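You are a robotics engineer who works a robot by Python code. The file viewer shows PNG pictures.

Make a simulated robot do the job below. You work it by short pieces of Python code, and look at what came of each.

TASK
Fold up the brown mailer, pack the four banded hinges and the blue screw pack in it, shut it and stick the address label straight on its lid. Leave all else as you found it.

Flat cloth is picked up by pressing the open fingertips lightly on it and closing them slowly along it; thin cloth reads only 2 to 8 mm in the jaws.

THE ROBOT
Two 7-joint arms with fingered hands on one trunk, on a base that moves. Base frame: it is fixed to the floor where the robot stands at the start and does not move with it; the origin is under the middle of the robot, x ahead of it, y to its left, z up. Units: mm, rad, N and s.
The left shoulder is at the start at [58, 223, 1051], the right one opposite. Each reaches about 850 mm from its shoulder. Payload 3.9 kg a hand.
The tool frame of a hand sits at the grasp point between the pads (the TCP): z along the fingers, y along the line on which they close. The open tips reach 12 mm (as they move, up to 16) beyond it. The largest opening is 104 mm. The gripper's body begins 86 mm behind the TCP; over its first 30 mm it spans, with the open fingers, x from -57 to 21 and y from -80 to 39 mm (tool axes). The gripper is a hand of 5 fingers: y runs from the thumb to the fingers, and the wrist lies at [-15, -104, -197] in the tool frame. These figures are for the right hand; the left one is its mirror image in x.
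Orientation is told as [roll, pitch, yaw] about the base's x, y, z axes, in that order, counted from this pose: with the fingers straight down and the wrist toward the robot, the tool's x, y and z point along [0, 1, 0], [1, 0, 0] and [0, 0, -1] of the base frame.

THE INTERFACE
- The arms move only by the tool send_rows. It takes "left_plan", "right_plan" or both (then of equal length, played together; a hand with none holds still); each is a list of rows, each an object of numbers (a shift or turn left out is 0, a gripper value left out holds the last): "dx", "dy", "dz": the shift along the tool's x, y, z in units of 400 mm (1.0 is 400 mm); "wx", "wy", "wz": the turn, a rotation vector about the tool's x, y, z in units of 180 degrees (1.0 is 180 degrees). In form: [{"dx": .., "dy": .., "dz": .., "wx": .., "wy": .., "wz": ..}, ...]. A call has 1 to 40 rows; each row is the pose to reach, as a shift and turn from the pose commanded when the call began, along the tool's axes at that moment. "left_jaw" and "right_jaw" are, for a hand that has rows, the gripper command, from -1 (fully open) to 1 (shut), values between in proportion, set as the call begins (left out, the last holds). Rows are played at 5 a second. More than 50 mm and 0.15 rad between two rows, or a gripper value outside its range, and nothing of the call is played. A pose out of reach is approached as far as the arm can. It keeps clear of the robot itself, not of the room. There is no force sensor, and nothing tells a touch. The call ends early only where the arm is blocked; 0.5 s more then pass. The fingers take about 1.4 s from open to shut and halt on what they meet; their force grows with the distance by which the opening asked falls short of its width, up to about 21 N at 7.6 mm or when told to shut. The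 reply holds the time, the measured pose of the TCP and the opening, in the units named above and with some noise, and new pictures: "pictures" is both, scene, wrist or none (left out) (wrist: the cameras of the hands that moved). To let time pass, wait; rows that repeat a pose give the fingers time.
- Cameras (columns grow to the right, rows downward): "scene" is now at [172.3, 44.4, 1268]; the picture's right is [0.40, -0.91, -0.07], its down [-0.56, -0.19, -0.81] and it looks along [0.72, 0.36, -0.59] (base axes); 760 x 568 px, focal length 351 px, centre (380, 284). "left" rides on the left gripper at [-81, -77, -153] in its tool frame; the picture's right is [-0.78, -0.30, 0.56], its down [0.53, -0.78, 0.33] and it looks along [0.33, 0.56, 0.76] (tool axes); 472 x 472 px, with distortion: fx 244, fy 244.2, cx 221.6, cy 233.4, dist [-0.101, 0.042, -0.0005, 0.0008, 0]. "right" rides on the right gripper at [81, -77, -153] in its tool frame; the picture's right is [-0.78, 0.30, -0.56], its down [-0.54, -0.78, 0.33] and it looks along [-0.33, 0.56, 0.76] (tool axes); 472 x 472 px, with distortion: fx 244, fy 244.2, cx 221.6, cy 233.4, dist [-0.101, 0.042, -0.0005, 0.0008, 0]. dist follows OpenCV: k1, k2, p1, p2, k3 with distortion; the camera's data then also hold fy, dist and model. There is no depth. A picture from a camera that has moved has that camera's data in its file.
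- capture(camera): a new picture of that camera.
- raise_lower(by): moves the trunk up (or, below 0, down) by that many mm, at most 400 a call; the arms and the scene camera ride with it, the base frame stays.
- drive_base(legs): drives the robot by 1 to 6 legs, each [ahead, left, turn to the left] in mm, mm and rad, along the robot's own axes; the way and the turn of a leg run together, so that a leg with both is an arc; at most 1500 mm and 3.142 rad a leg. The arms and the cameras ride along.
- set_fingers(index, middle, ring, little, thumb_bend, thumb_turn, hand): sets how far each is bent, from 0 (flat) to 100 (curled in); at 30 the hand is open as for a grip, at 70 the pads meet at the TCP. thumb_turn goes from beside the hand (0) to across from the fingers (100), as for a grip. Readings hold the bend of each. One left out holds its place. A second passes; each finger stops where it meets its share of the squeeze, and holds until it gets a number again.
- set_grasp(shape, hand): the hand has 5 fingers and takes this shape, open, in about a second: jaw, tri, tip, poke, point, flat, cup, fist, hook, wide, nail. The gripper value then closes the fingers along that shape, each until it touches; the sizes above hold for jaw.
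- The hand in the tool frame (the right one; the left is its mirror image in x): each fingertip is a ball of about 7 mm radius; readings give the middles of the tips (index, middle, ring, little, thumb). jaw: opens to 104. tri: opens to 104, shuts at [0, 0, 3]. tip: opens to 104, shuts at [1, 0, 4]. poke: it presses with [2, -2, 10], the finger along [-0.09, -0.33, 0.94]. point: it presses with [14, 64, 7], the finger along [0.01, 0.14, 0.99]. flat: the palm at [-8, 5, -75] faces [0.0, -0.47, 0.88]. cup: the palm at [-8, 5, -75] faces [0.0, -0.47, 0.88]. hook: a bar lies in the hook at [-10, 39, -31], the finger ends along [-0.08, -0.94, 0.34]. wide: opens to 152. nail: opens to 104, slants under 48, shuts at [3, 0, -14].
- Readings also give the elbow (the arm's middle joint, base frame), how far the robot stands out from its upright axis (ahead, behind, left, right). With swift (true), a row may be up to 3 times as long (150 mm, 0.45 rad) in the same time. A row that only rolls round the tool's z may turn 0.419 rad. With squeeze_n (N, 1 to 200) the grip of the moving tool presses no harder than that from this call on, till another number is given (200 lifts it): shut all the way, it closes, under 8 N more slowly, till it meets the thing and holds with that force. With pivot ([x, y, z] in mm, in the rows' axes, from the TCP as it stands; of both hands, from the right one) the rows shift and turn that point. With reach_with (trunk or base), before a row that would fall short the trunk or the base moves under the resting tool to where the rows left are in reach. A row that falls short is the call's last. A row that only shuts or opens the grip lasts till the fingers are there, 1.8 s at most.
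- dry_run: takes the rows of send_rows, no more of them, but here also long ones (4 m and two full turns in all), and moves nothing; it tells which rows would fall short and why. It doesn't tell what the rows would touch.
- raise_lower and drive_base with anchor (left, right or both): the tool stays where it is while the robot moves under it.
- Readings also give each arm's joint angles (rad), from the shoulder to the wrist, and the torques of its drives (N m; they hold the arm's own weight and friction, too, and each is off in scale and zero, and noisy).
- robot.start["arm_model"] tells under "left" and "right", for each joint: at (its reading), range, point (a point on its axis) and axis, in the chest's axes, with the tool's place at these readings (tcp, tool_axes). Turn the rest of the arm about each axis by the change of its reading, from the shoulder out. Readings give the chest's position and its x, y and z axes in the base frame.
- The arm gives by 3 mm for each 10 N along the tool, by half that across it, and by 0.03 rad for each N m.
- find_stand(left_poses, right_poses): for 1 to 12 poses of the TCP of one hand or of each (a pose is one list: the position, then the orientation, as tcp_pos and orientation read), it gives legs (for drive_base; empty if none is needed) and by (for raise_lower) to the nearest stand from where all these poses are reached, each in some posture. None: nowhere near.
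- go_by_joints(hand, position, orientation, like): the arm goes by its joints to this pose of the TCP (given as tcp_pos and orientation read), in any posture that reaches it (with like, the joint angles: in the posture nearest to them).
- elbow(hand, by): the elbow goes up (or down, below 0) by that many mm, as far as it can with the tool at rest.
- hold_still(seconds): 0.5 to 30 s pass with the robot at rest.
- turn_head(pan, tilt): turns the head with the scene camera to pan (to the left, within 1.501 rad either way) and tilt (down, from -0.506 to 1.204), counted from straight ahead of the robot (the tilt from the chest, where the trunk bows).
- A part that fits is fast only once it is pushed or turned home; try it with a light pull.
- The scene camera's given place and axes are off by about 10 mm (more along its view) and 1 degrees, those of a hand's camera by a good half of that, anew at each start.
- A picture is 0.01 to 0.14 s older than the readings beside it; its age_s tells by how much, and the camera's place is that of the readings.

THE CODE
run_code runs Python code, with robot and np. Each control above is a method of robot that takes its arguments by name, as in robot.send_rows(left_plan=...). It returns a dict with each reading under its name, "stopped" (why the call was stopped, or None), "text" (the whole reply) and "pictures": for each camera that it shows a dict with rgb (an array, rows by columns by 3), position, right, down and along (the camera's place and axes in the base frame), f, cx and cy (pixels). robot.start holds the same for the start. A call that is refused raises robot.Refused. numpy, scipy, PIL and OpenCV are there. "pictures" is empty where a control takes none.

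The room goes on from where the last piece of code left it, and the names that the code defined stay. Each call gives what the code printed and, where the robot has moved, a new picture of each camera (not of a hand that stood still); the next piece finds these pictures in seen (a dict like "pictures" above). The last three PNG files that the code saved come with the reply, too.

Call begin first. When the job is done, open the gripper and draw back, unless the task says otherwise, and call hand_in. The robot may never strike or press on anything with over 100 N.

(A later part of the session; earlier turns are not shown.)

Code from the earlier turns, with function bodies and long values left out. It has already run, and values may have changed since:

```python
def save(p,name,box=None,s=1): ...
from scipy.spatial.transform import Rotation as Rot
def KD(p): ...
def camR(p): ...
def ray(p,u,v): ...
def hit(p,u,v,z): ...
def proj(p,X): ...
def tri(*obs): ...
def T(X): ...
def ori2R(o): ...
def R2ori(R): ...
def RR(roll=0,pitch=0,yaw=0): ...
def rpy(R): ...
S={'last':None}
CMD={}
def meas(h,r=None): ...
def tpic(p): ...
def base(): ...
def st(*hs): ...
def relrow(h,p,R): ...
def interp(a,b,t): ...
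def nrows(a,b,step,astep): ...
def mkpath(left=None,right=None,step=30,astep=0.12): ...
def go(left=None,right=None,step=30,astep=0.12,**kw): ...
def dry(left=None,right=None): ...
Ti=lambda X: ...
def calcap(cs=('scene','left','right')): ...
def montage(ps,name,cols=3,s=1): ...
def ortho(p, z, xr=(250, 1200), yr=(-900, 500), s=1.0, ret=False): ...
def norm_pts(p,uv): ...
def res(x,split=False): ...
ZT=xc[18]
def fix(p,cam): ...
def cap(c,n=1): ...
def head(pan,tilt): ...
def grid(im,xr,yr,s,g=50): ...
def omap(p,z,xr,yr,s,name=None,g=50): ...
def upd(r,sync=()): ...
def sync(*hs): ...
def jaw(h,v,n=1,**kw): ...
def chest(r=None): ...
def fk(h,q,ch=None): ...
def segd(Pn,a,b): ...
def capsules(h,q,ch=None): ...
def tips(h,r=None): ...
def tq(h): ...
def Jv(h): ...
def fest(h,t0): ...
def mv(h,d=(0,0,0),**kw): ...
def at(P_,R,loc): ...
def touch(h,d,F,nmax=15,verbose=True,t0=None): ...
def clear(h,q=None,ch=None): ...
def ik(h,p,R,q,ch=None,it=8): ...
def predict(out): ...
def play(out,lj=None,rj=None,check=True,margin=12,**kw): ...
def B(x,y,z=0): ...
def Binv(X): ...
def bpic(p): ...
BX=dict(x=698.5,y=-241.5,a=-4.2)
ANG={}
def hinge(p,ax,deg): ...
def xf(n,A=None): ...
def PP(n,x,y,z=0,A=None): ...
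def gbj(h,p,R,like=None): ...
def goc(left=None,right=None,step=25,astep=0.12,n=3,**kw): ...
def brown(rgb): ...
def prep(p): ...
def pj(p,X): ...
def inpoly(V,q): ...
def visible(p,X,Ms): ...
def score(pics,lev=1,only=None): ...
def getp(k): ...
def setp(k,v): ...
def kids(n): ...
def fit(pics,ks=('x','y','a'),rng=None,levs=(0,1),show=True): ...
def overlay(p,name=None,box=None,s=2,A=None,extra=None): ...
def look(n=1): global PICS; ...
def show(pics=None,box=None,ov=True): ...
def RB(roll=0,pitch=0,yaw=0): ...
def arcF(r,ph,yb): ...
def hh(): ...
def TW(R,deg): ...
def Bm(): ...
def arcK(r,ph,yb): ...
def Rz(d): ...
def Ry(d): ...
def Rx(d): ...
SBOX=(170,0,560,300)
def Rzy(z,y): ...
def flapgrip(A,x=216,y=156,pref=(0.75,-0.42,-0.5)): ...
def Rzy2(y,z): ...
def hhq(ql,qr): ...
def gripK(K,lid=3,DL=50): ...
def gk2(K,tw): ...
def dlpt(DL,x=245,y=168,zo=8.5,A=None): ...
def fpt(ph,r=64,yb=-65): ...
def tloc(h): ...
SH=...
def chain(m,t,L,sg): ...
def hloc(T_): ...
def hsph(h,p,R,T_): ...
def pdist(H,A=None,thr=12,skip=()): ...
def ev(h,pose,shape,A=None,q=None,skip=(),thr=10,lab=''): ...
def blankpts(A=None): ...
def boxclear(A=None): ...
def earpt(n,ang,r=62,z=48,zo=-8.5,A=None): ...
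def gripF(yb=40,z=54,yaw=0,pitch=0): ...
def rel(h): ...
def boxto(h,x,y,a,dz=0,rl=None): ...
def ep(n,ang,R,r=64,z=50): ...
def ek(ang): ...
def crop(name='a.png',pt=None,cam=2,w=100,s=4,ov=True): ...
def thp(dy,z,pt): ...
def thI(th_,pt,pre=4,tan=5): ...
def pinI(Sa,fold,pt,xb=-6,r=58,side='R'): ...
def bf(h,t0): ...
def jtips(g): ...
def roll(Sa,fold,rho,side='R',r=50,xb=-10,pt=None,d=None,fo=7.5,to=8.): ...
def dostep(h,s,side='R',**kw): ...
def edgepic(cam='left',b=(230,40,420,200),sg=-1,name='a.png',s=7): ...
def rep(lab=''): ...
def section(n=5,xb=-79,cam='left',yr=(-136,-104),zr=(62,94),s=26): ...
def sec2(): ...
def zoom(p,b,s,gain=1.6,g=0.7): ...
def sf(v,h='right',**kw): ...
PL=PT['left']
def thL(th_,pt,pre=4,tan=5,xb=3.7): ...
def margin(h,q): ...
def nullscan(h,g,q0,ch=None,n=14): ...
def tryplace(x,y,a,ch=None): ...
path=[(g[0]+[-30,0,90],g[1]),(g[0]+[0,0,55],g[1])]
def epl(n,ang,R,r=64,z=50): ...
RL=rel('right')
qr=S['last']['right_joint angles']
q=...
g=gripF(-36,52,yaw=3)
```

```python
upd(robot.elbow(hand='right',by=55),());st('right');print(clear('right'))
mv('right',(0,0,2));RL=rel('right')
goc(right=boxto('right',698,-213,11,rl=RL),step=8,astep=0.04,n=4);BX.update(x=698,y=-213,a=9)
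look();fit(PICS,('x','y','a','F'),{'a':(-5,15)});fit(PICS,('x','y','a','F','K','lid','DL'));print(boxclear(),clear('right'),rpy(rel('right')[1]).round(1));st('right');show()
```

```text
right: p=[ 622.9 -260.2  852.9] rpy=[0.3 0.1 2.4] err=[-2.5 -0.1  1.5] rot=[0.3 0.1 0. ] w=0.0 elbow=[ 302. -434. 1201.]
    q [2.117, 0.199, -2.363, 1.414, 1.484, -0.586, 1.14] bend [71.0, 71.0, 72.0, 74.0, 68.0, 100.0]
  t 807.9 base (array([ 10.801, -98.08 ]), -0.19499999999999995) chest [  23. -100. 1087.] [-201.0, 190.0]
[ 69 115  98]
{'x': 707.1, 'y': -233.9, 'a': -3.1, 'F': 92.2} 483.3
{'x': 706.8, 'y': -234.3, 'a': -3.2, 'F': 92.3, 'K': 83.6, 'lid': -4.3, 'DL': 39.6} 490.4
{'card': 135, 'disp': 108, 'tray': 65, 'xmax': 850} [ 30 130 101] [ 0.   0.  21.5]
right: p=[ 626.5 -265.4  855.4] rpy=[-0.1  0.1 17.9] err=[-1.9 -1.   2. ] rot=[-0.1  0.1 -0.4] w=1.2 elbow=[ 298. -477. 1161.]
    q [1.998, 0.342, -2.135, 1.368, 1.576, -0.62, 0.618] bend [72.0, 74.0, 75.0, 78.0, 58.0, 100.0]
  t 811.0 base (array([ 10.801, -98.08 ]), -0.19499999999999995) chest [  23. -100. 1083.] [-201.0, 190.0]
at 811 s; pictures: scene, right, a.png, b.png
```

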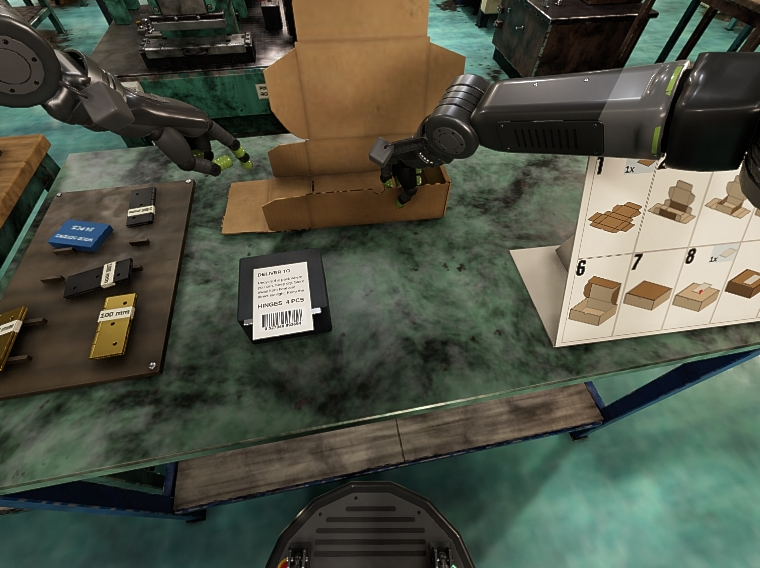

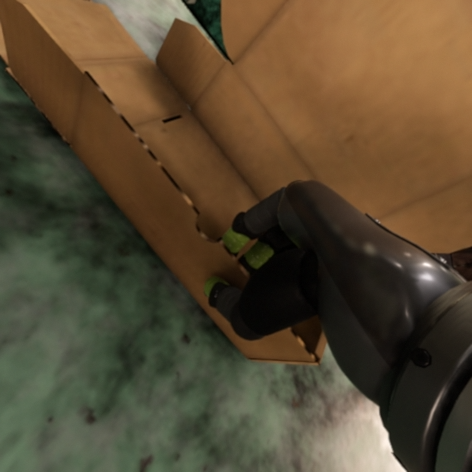

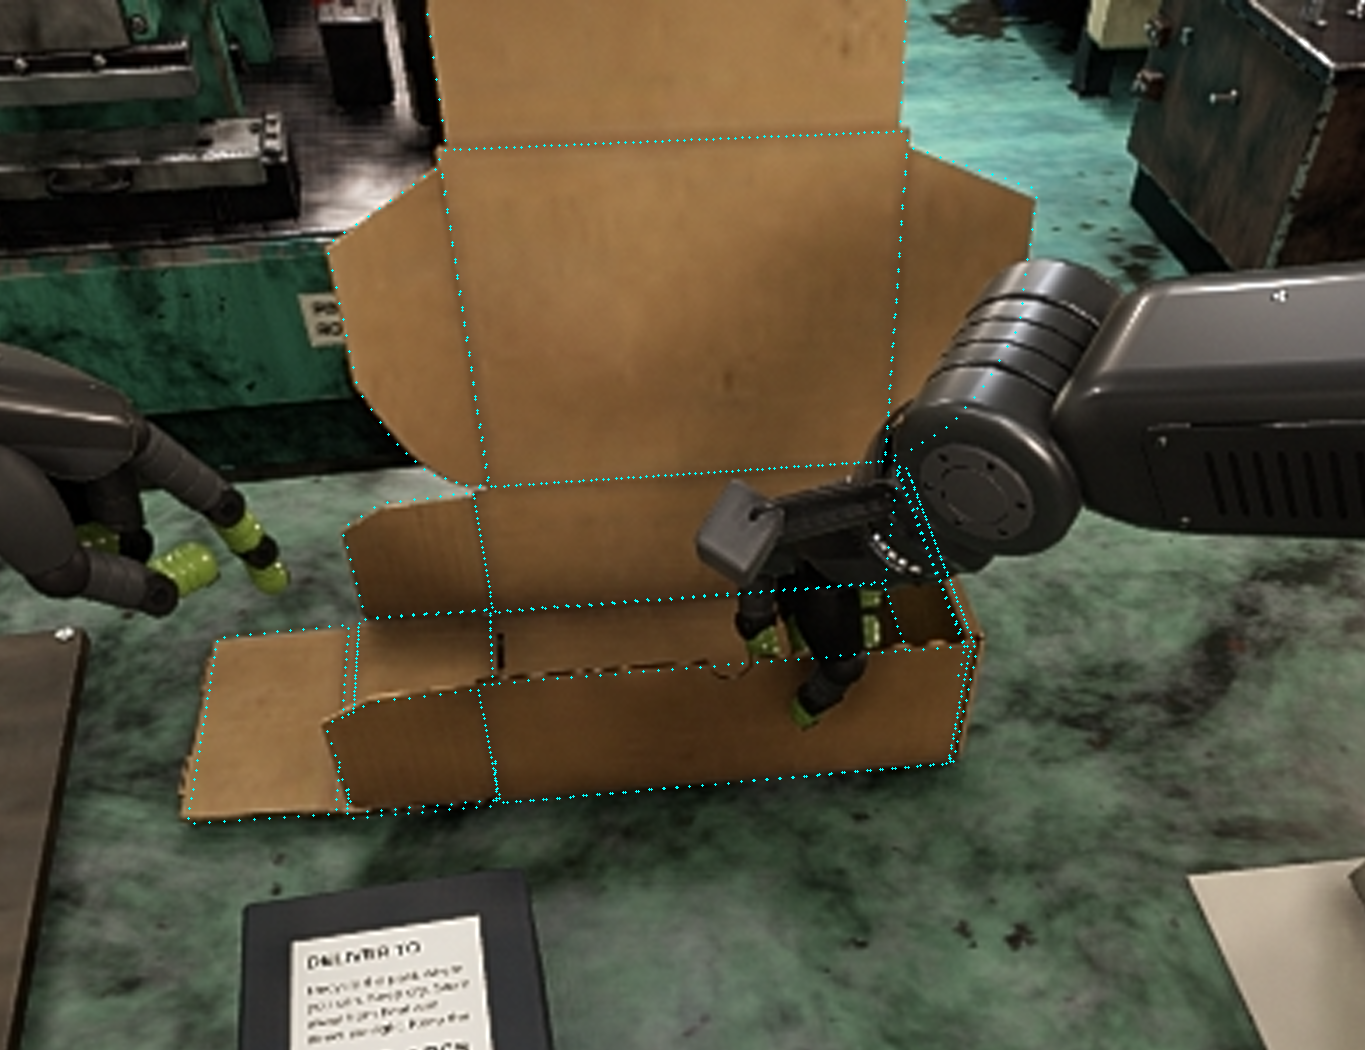

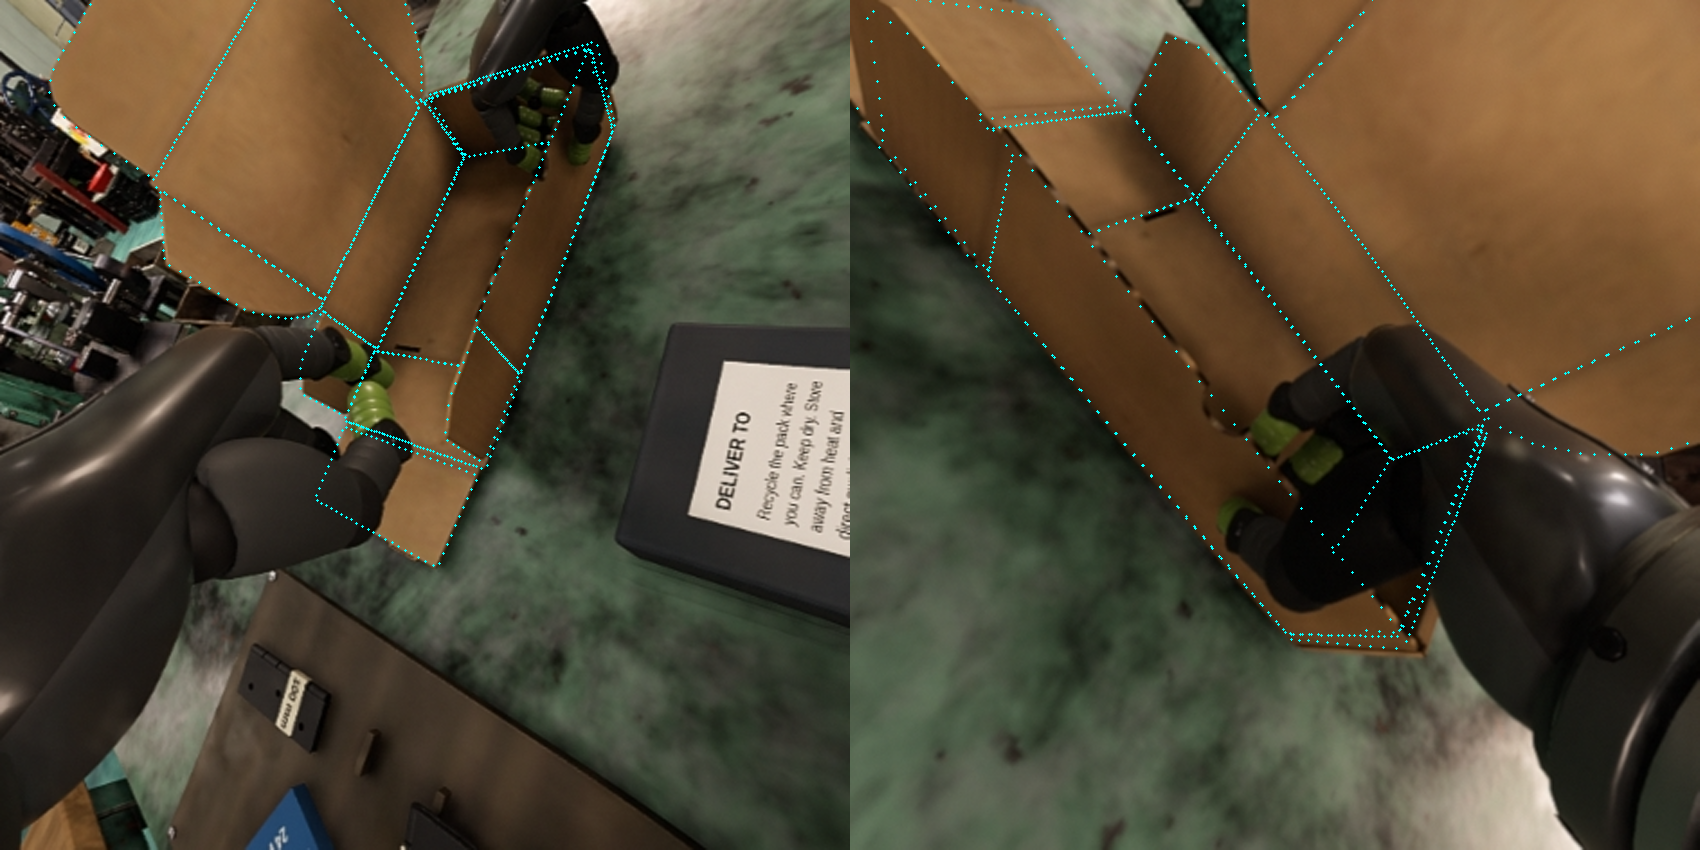

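```python
mv('right',(0,0,-3));print(jaw('right',1,3,squeeze_n=6));upd(robot.elbow(hand='right',by=45),());print(clear('right'))
look();fit(PICS,('x','y','a','F','K','lid'))
PL=tloc('left')[0];print(PL)
SH['pointL']=tloc('left')*[-1,1,1]
Rl=RB(0,-10,-70)
s0=at(B(-60,100,38),Rl,PL)
path=[(s0[0]+[0,10,85],Rl),(s0[0]+[0,0,45],Rl),s0]
q=None;qr=S['last']['right_joint angles']
for w in mkpath(left=path,step=40)['left']: q=ev('left',w,'pointL',q=q);print(hhq(q,qr))
ev('left',at(B(-72,100,38),Rl,PL),'pointL',q=q)
```

```text
6.2
[ 51 128  98]
{'x': 705.8, 'y': -231.5, 'a': -1.2, 'F': 88.5, 'K': 82.4, 'lid': -0.5} 533.5
[13.1 63.3 -0.4]
 left [590.   4. 952.] e0.000 [ 1.7  1.  -1.3  1.8  1.5 -1.1  0.1] [437 133 173] {}
174
 left [597. -14. 941.] e0.000 [ 1.6  0.9 -1.3  1.7  1.6 -1.1 -0. ] [429 126 166] {}
160
 left [603. -31. 931.] e0.000 [ 1.6  0.9 -1.3  1.7  1.6 -1.  -0.2] [417 120 156] {}
147
 left [609. -48. 921.] e0.000 [ 1.6  0.9 -1.3  1.6  1.7 -1.  -0.3] [406 116 145] {}
135
 left [615. -66. 910.] e0.000 [ 1.5  0.8 -1.3  1.5  1.8 -1.  -0.4] [395 112 134] {}
125
 left [615. -71. 890.] e0.002 [ 1.5  0.8 -1.3  1.5  1.7 -0.9 -0.5] [393  98 126] {}
123
 left [615. -76. 870.] e0.002 [ 1.5  0.8 -1.3  1.5  1.7 -0.9 -0.5] [393  85 113] {}
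123
 left [615. -76. 848.] e0.002 [ 1.4  0.8 -1.3  1.5  1.7 -0.9 -0.5] [398  74  90] {'F': (6, 0), 'eFL': (-3, 4)}
131
 left [615. -76. 825.] e0.002 [ 1.4  0.8 -1.3  1.5  1.7 -0.8 -0.5] [403  52  68] {'F': (-6, 0), 'eFL': (-9, 2)}
140
 left [603. -75. 825.] e0.001 [ 1.4  0.8 -1.3  1.5  1.7 -0.8 -0.5] [398  52  68] {'F': (-9, 0), 'eFL': (-8, 4)}
at 814 s; pictures: scene
```

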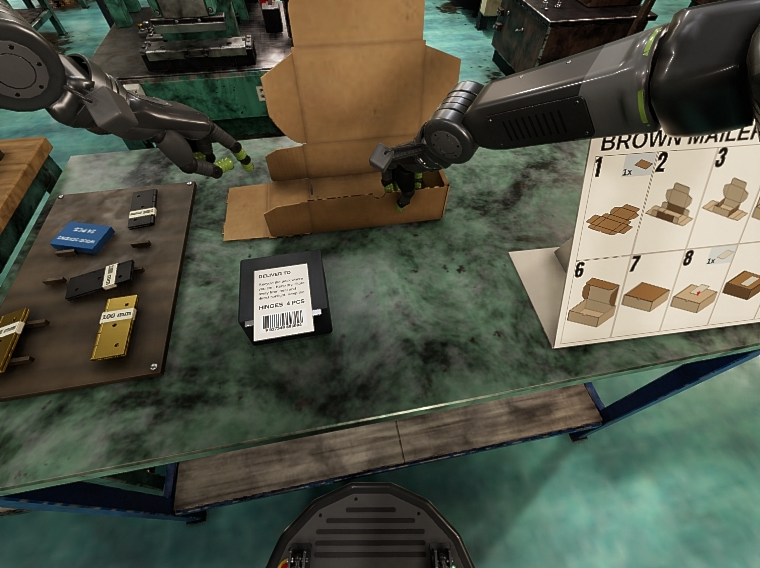

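```python
for yw,pt,z in ((-100,-5,58),(-95,0,60),(-105,-10,55)):
    Rl=RB(0,pt,yw)
    q=ev('left',at(B(-60,105,z),Rl,PL),'pointL');q=ev('left',at(B(-73,105,z),Rl,PL),'pointL',q=q,skip=(10,));print(hhq(q,qr))
```

```text
left [647. -61. 851.] e0.001 [ 1.5  0.5 -1.3  0.9  2.  -1.4 -1.3] [412 109  95] {'F': (8, 0)}
 left [634. -61. 851.] e0.000 [ 1.5  0.5 -1.3  1.   2.  -1.4 -1.2] [407 100  95] {'F': (-4, 0), 'eFL': (0, 1)}
143
 left [642. -61. 858.] e0.000 [ 1.5  0.5 -1.3  1.   1.9 -1.3 -1.1] [402 108 102] {'F': (8, 0)}
 left [629. -61. 858.] e0.000 [ 1.5  0.6 -1.3  1.1  1.9 -1.3 -1. ] [397  97 102] {'F': (-4, 0), 'eFL': (4, 1)}
132
 left [653. -62. 842.] e0.001 [ 1.5  0.4 -1.2  0.7  2.1 -1.5 -1.5] [422 111  85] {'F': (9, 0)}
 left [640. -62. 842.] e0.000 [ 1.5  0.5 -1.2  0.8  2.1 -1.4 -1.4] [416 104  85] {'F': (-4, 0), 'eFL': (2, 0)}
148
at 814 s; pictures: none, as the robot has not moved
```

```python
Rl=RB(0,0,-95)
s0=at(B(-55,102,60),Rl,PL)
goc(left=[(s0[0]+[0,10,75],Rl),(s0[0]+[0,0,40],Rl),s0],step=25)
piv=B(-80,-37,0);a0=BX['a'];loc=np.array([-69+80,102+37,60.])
for a_ in (a0,4,9,14):
    go(left=at(piv+Rz(a_)@loc,RR(0,0,-95+a_),PL),step=8,astep=0.05)
    c=piv+Rz(a_)@np.array([80,37,0.]);BX.update(x=c[0],y=c[1],a=a_)
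    look();fit(PICS,('x','y','a','F'),{'a':(a_-6,a_+4)});print(boxclear(),clear('left'),hh())
show()
```

```text
{'x': 716.7, 'y': -224.7, 'a': 2.5, 'F': 62.4} 219.6
{'card': 128, 'disp': 71, 'tray': 56, 'xmax': 850} [393 106 115] 131
{'x': 720.1, 'y': -219.3, 'a': 6.3, 'F': 65.4} 218.7
{'card': 139, 'disp': 68, 'tray': 47, 'xmax': 859} [382  93 119] 118
{'x': 721.0, 'y': -216.3, 'a': 7.9, 'F': 61.4} 214.5
{'card': 139, 'disp': 60, 'tray': 43, 'xmax': 862} [378  78 116] 111
{'x': 722.3, 'y': -210.2, 'a': 9.2, 'F': 60.0} 217.5
{'card': 143, 'disp': 56, 'tray': 36, 'xmax': 865} [372  62 112] 103
at 823 s; pictures: scene, left, a.png, b.png
```

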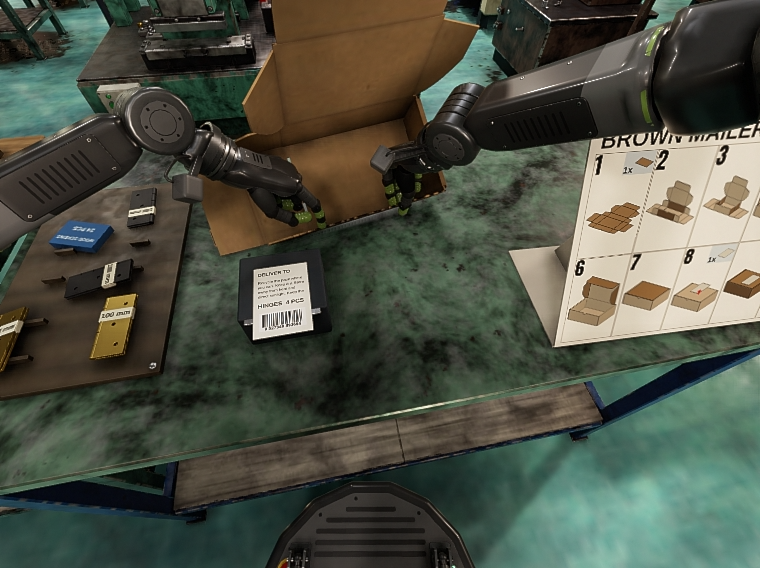

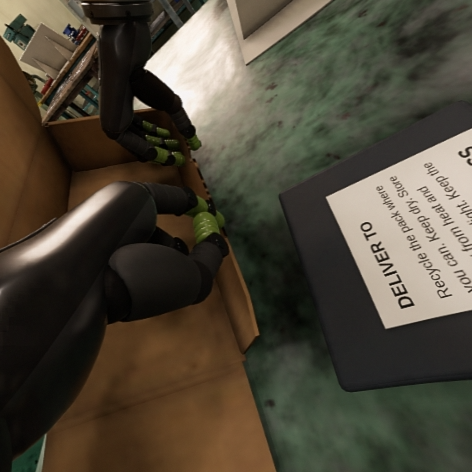

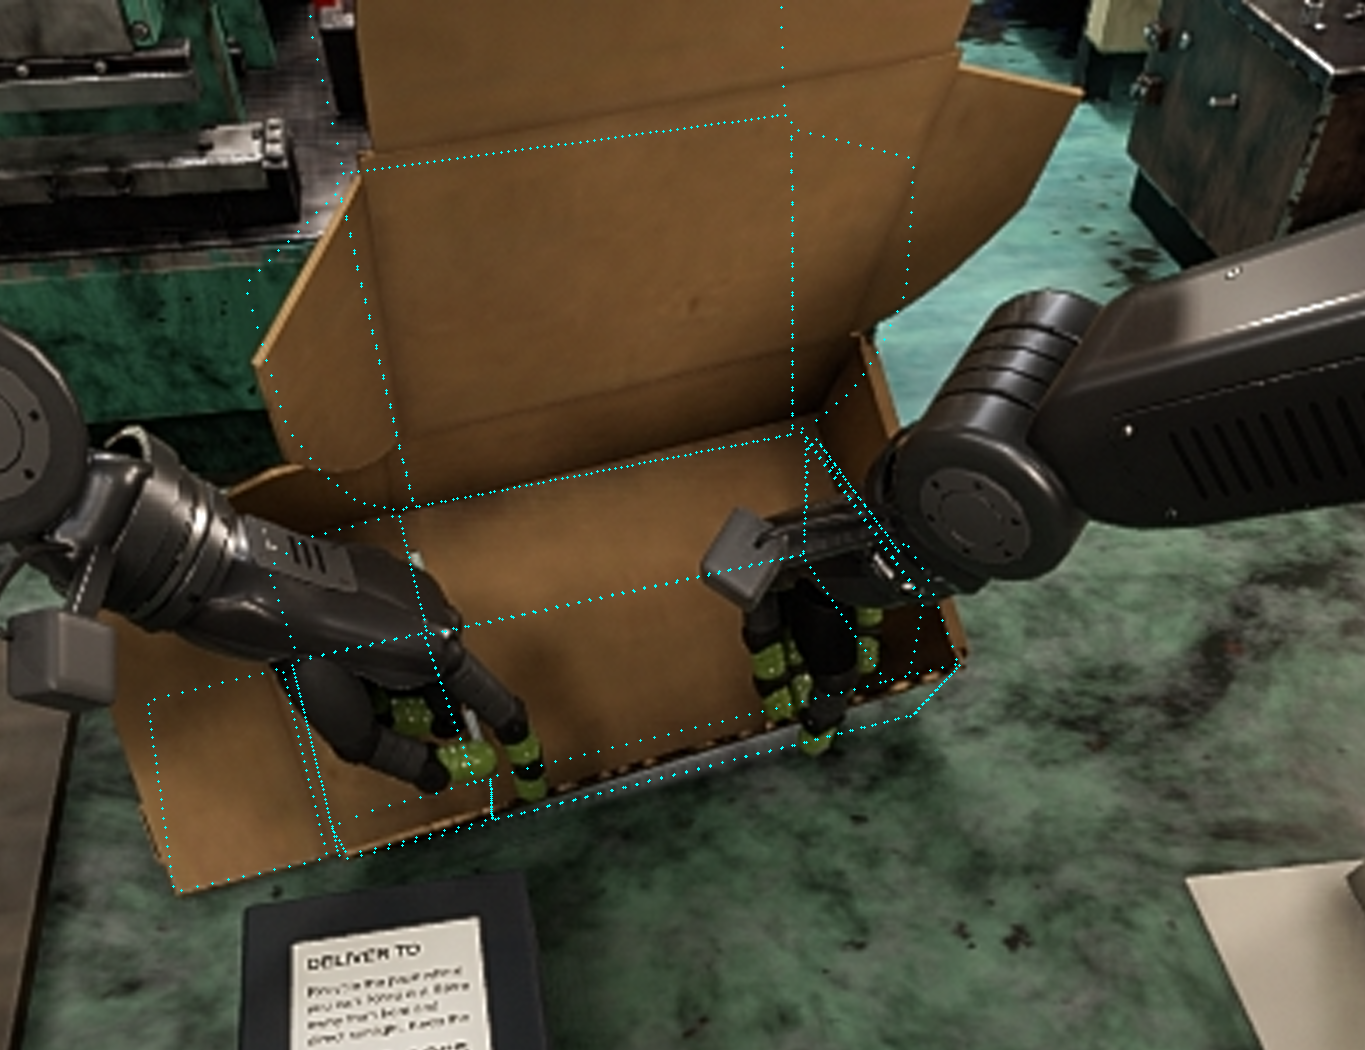

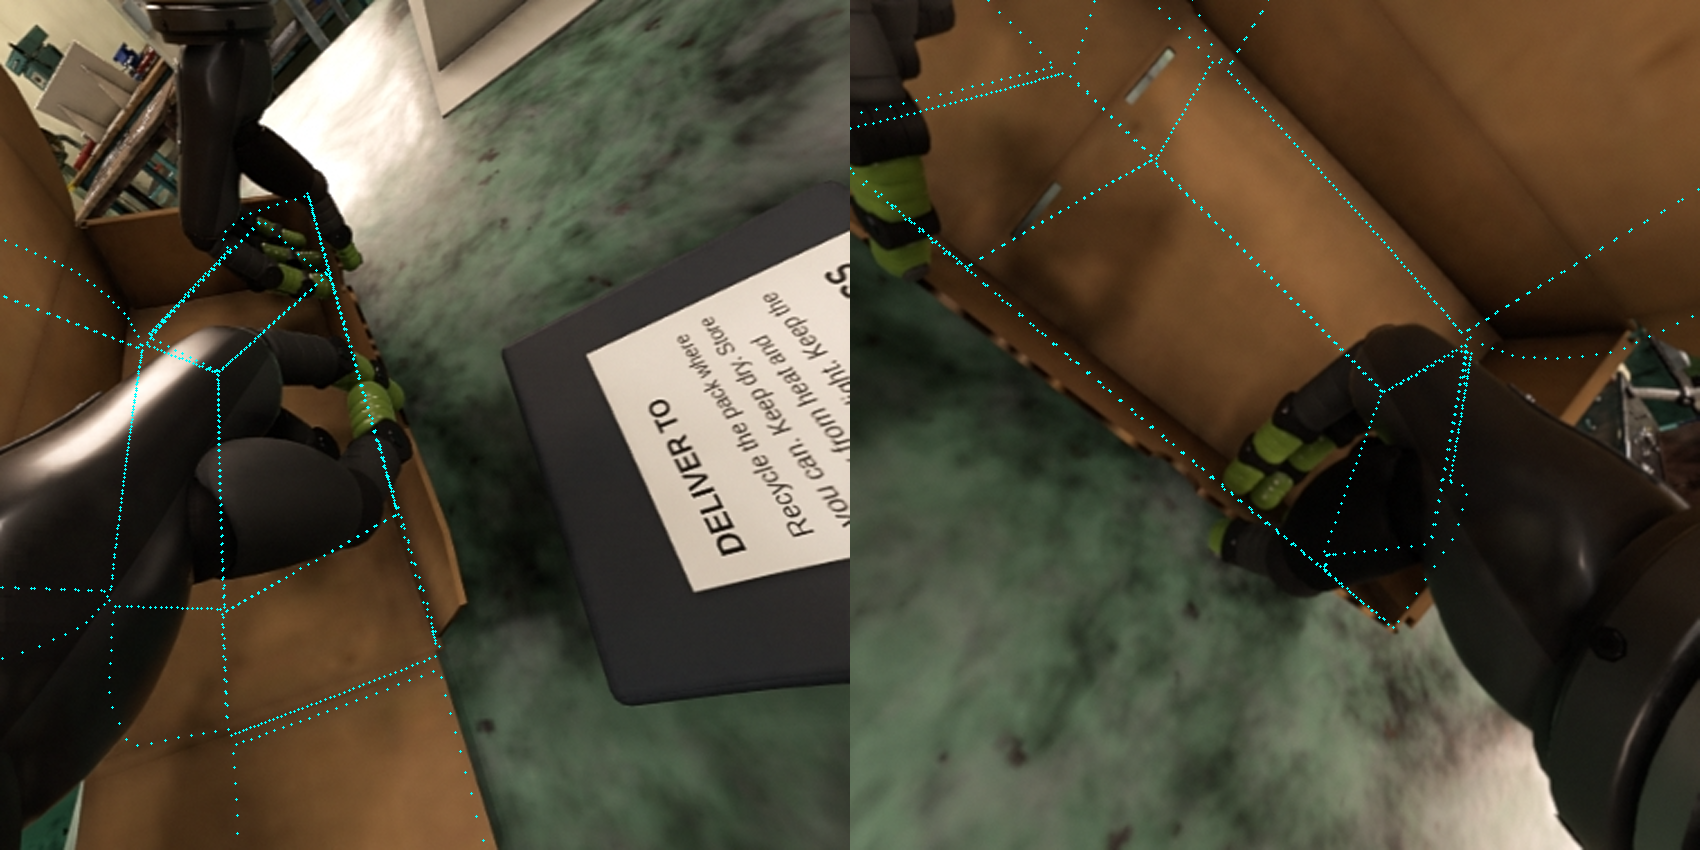

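```python
st();print(tloc('right').round(1));print(tips('right').round(),tips('left')[0].round())
ANG.update(F=88,K=83,lid=0);BX.update(x=712,y=-212,a=10,p=-28,z=38)
fit(PICS,('x','y','a','p','z'),{'p':(-40,-15)});fit(PICS,('x','y','a','p','z','r','F','K'));show()
print(np.array([Binv(t) for t in tips('right')]).round(1),Binv(tips('left')[0]).round(1),B(-81.5,-125,0).round(),B(-81.5,125,0).round())
```

```text
left: p=[582.4 -72.5 867.6] rpy=[  0.   -2.4 -80.5] err=[ 3.1 -3.6  9.6] rot=[-2.4 -0.4  0.5] w=96.0 elbow=[ 383.  270. 1033.]
    q [1.503, 0.761, -1.326, 1.536, 1.754, -1.059, -0.536] bend [36.0, 100.0, 100.0, 100.0, 99.0, 87.0]
right: p=[ 625.1 -265.1  850.8] rpy=[ 0.1 -0.9 18.4] err=[-3.4 -0.6  0.4] rot=[ 0.4 -0.8  0.2] w=0.2 elbow=[ 300. -437. 1207.]
    q [2.15, 0.209, -2.457, 1.381, 1.862, -0.367, 0.571] bend [69.0, 66.0, 71.0, 72.0, 68.0, 100.0]
  t 823.2 base (array([ 10.869, -98.006]), -0.19299999999999995) chest [  21. -100. 1083.] [-201.0, 190.0]
[[  5.9   5.5   4.4]
 [-11.1   8.3   7.2]
 [-27.9   0.1   0.9]
 [-42.4   1.5 -12.4]
 [  0.7 -19.5   5. ]]
[[ 629. -258.  846.]
 [ 637. -273.  844.]
 [ 634. -292.  850.]
 [ 640. -305.  863.]
 [ 606. -271.  846.]] [ 578. -124.  868.]
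{'x': 709.0, 'y': -206.2, 'a': 11.9, 'p': -37.2, 'z': 55.2} 394.7
{'x': 711.7, 'y': -209.5, 'a': 12.2, 'p': -37.3, 'z': 53.6, 'r': -1.4, 'F': 86.5, 'K': 83.0} 420.7
[[-76.2 -30.9  50.3]
 [-74.1 -47.3  44.8]
 [-75.5 -65.1  53.2]
 [-65.2 -79.7  61.7]
 [-96.1 -39.1  64. ]] [-80.  109.2  83.2] [ 673. -346.  805.] [ 624. -101.  800.]
at 823 s; pictures: a.png, b.png
```

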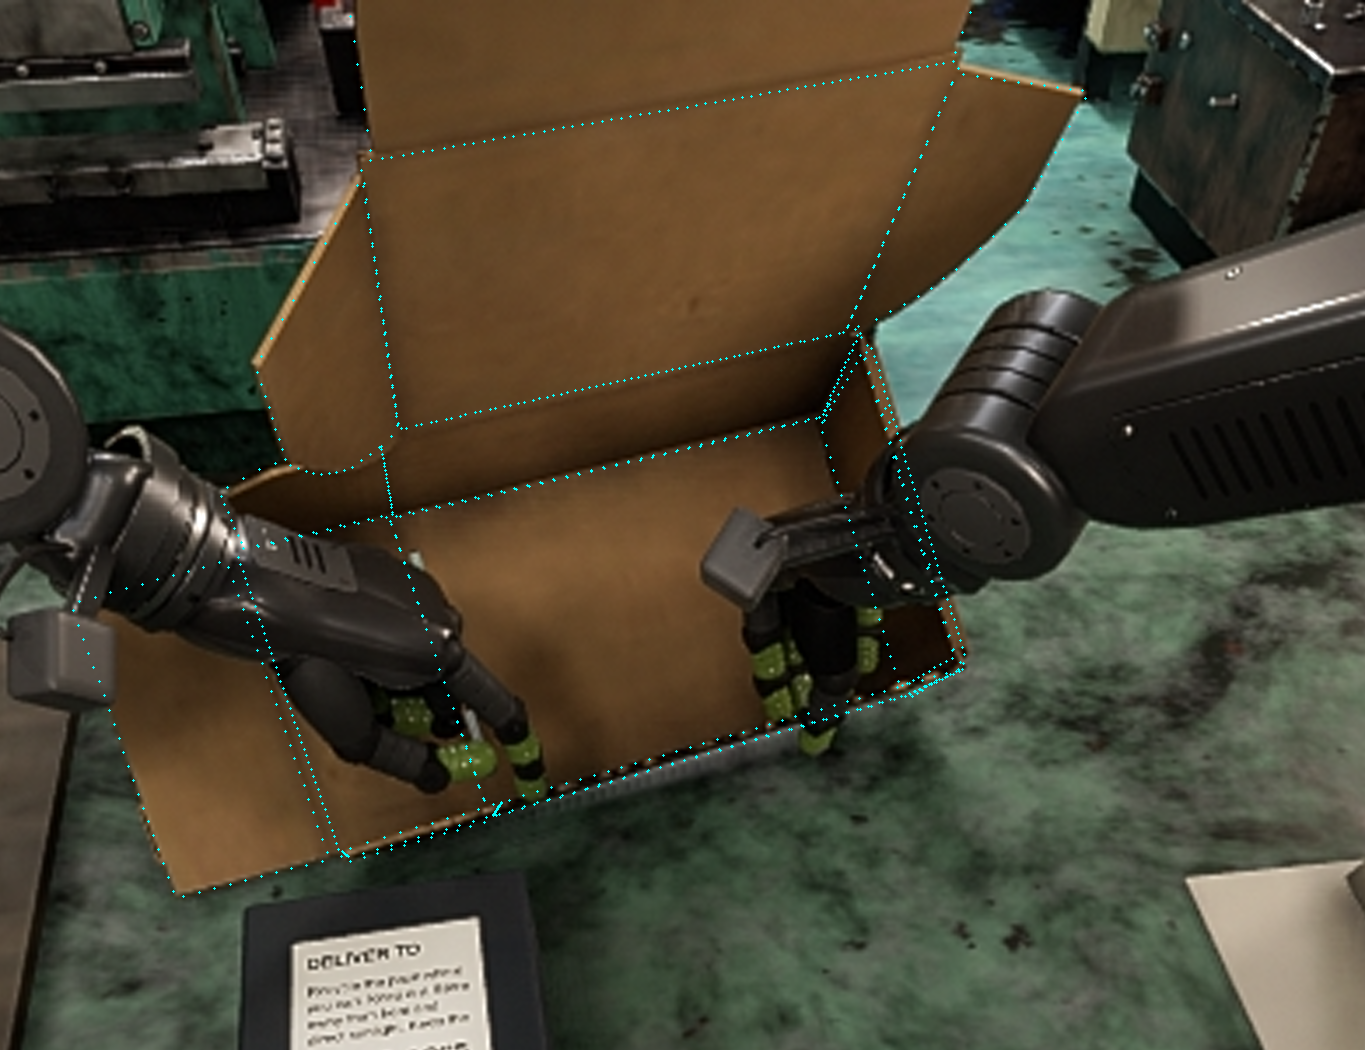

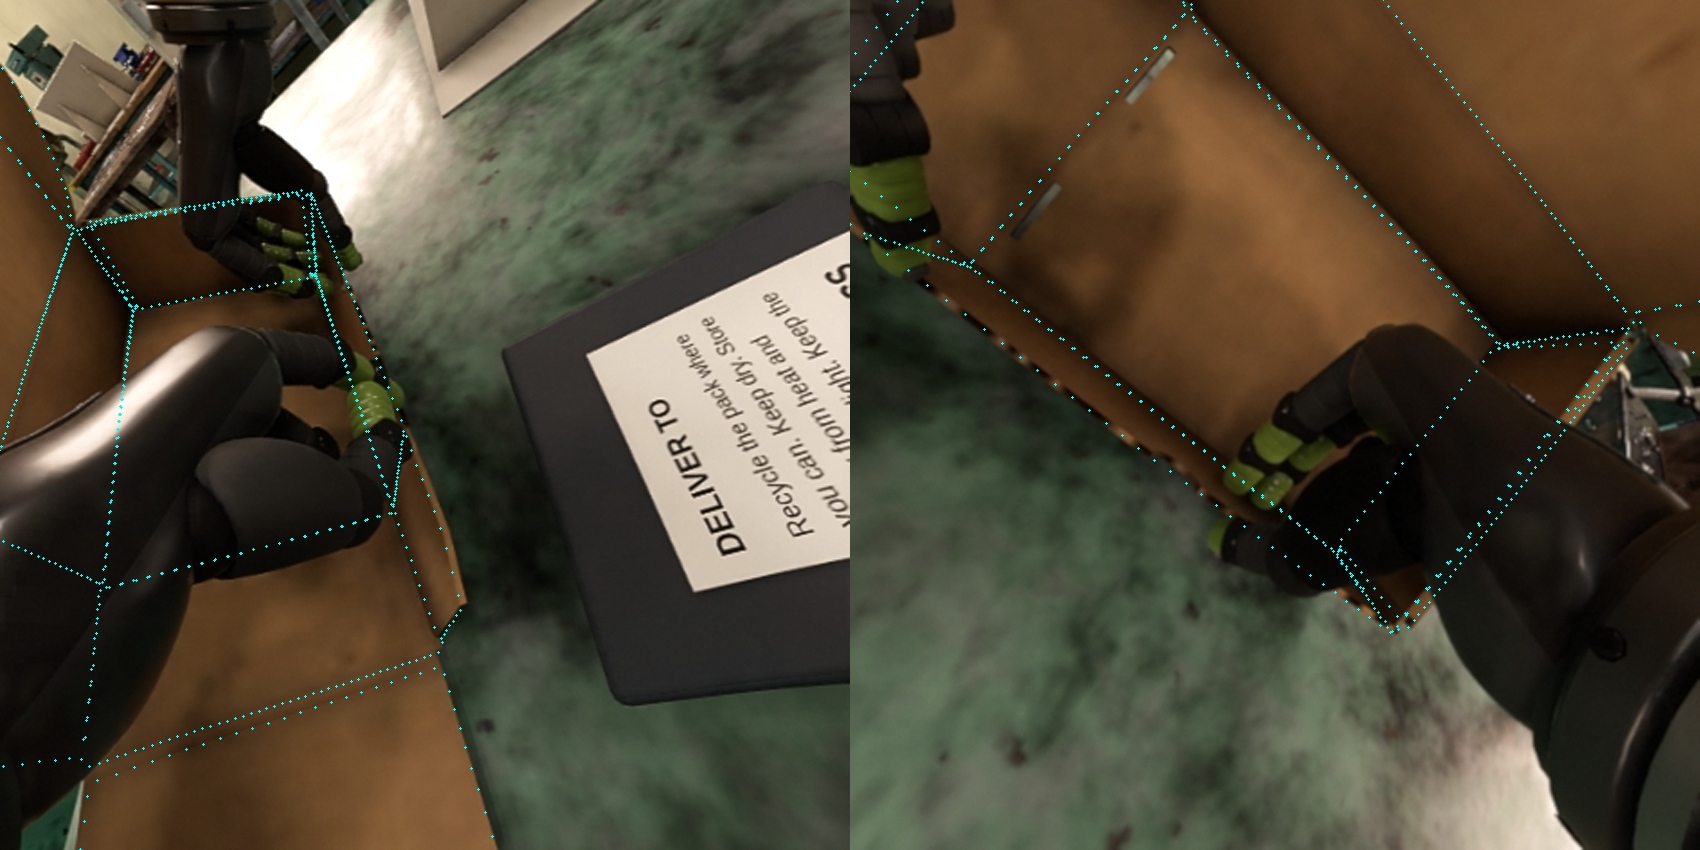

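```python
PL=np.array([-13.9,62.5,0.0]);del SH['pointL']
e0=B(-81.5,0,0);e0[2]=ZT;ay=Rz(BX['a'])@np.array([0,1.,0])
def arc(p,d): return e0+Rot.from_rotvec(ay*np.radians(d)).apply(p-e0)
tl=tips('left')[0];pr_=CMD['right'][0].copy();Rl=CMD['left'][1]
for d in (7,15,23,30,37):
    pl=arc(tl,d)+[0,0,-4+d*0.25];p=arc(pr_,d);p[2]=min(p[2],ZT+55)
    go(left=at(pl,Rl,PL),right=(p,None),step=4)
    print(d,tips('left')[0].round(),tloc('right')[[0,1,4]].round())
    if d in (15,30): save(cap('scene'),'c%d.png'%d,SBOX,2)
mv('left',(0,10,30))
c=e0+Rz(BX['a'])@np.array([81.5,0,0]);BX.update(x=c[0],y=c[1],p=0,z=0,r=0)
look();fit(PICS,('x','y','a','F','K','lid'));show()
```

```text
7 [ 587. -122.  868.] [[  6.   5.   4.]
 [-12.   2.   4.]
 [  0. -11.   2.]]
15 [ 598. -121.  876.] [[  6.   4.   4.]
 [-11.   0.   4.]
 [  2. -10.   3.]]
23 [ 608. -119.  882.] [[  6.   4.   4.]
 [-11.   0.   4.]
 [  2. -10.   3.]]
30 [ 620. -115.  885.] [[  6.   4.   4.]
 [-11.   0.   4.]
 [  2. -10.   3.]]
37 [ 627. -114.  888.] [[  6.   4.   4.]
 [-11.   2.   3.]
 [  2. -11.   3.]]
{'x': 736.6, 'y': -208.7, 'a': 8.5, 'F': 84.8, 'K': 79.2, 'lid': 4.2} 502.5
at 830 s; pictures: scene, right, left, c30.png, a.png, b.png
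```

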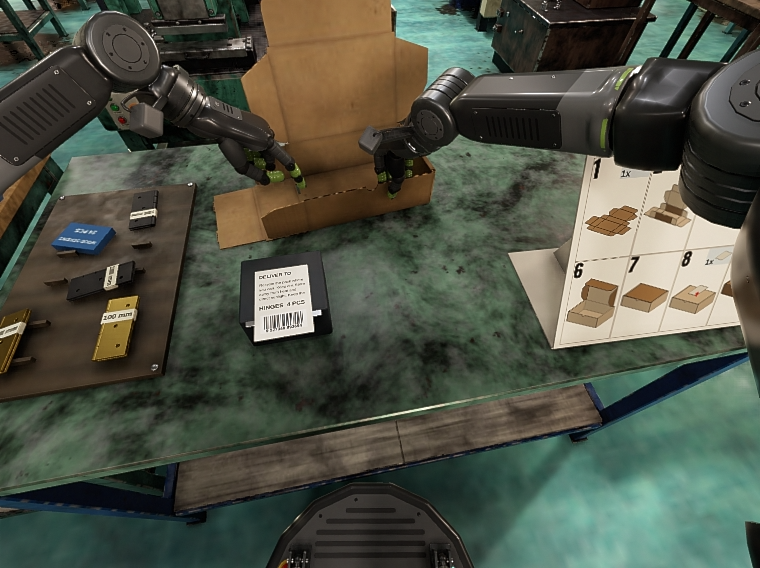

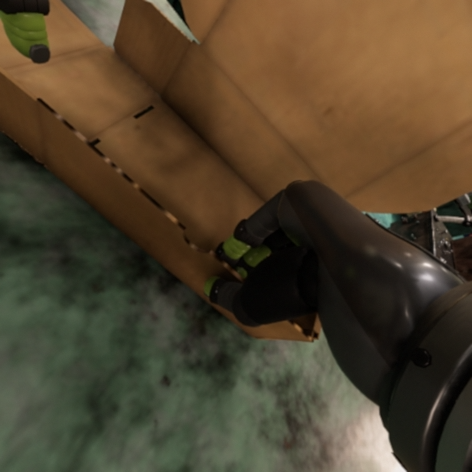

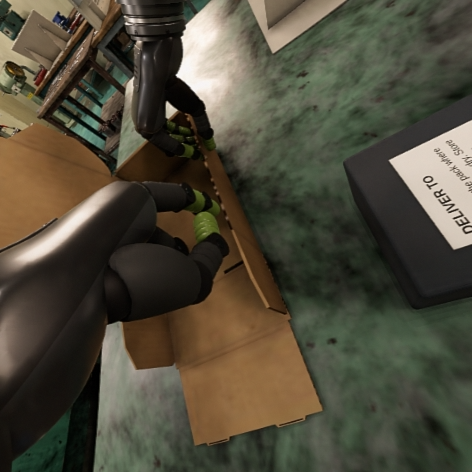

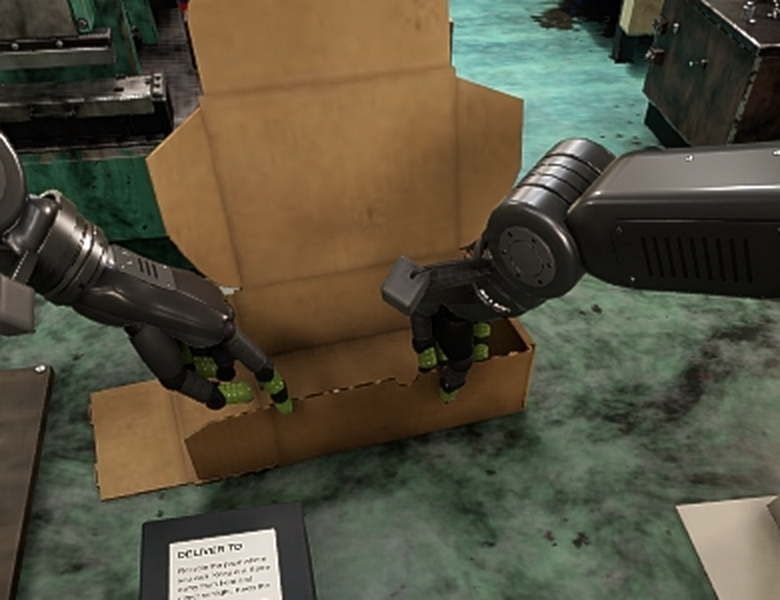

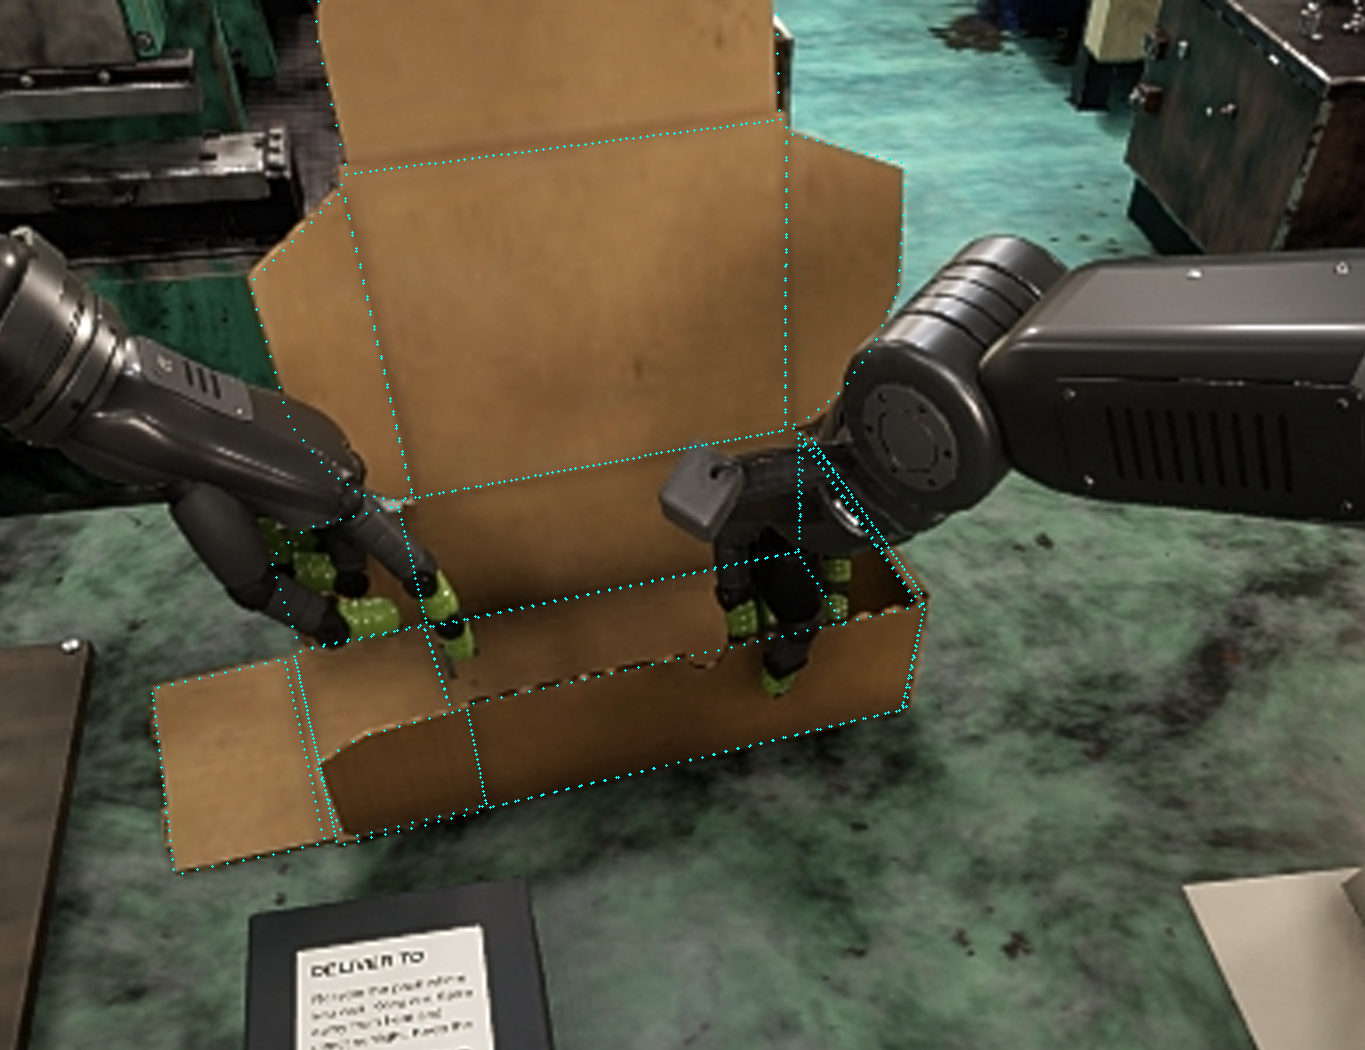

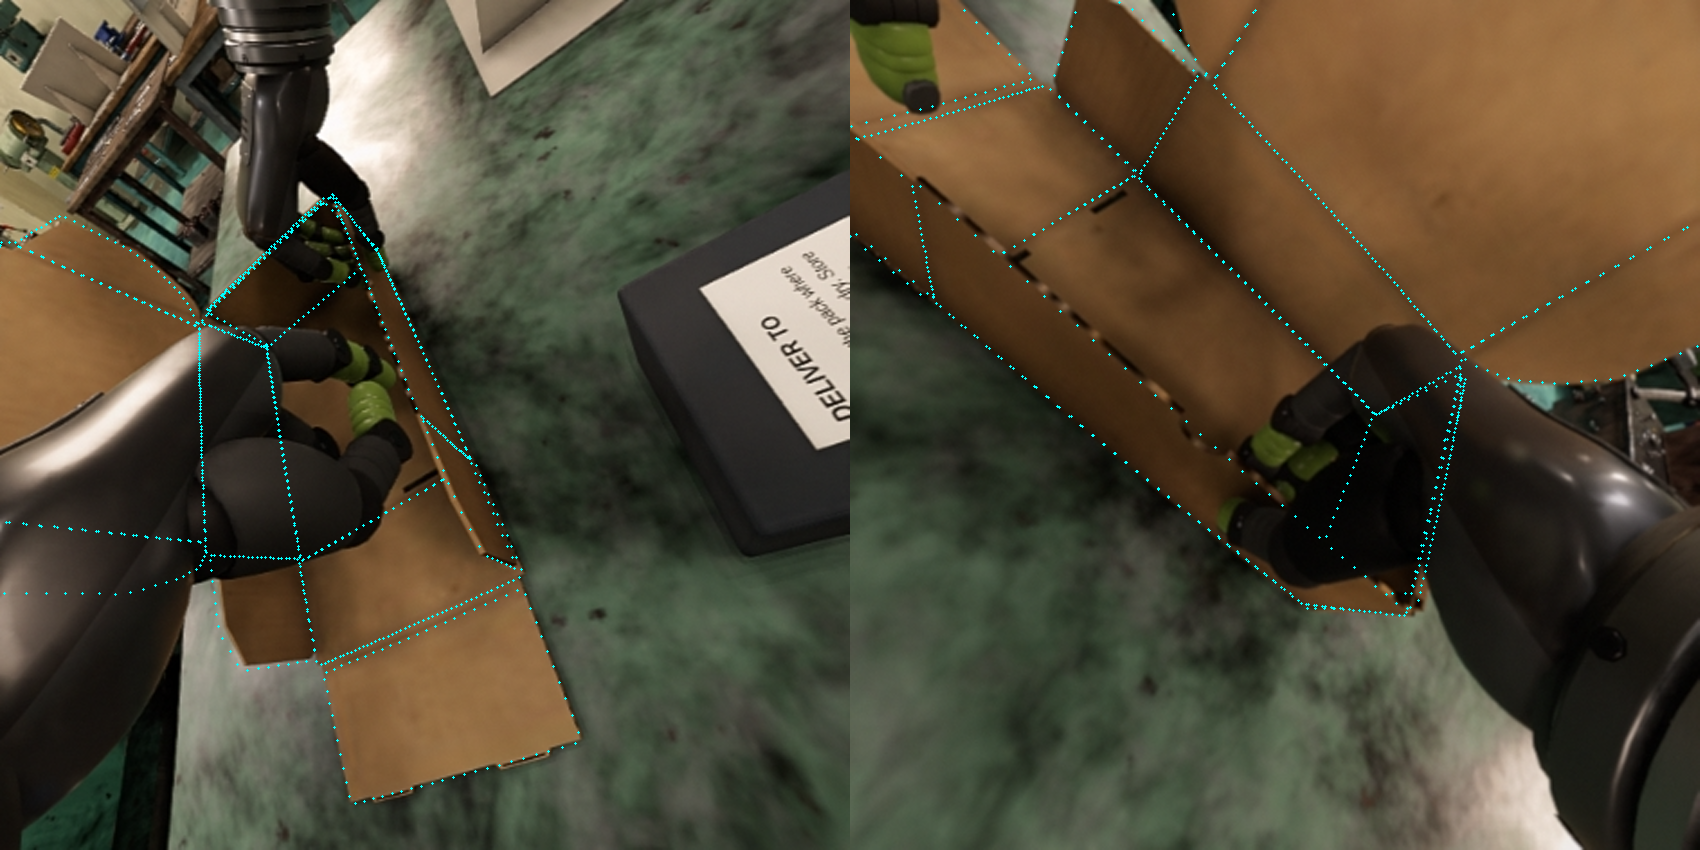

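```python
print(Binv(tips('left')[0]).round(1),Binv(CMD['left'][0]+CMD['left'][1]@PL).round(1))
Rl=RB(0,0,-92)
s0=at(B(-52,102,56),Rl,PL)
goc(left=[(s0[0]+[0,0,55],Rl),s0],step=15);print(Binv(tips('left')[0]).round(1))
go(left=at(B(-68,102,56),Rl,PL),step=8)
RL=rel('right');LL=rel('left');print(RL[0],rpy(RL[1]))
RL=(RL[0],RR(0,0,6))
w0=np.array([BX['x'],BX['y'],BX['a']]);w1=np.array([703,-213,15.])
for s in (0.35,0.7,1):
    w=w0+(w1-w0)*s
    go(left=boxto('left',*w,rl=LL),right=boxto('right',*w,rl=RL),step=6,astep=0.04);BX.update(x=w[0],y=w[1],a=w[2])
    look();fit(PICS,('x','y','a','F'),{'a':(w[2]-6,w[2]+4)});print(boxclear(),clear('left'),clear('right'),hh())
show()
```

```text
[-90.  119.6 118. ] [-91.4 119.9 119.2]
[-51.8 100.9  54.6]
[-78.38  -36.775  55.   ] [0.    0.    9.708]
{'x': 727.1, 'y': -213.5, 'a': 8.4, 'F': 84.6} 486.4
{'card': 171, 'disp': 90, 'tray': 40, 'xmax': 867} [407 102 100] [ 34 131 102] 126
{'x': 714.8, 'y': -213.7, 'a': 10.8, 'F': 84.7} 495.3
{'card': 164, 'disp': 70, 'tray': 39, 'xmax': 858} [396  92  98] [ 28 133 101] 126
{'x': 705.4, 'y': -215.8, 'a': 12.9, 'F': 85.0} 498.7
{'card': 159, 'disp': 52, 'tray': 41, 'xmax': 854} [387  77  98] [ 25 137 102] 127
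at 838 s; pictures: scene, right, left, a.png, b.png
```

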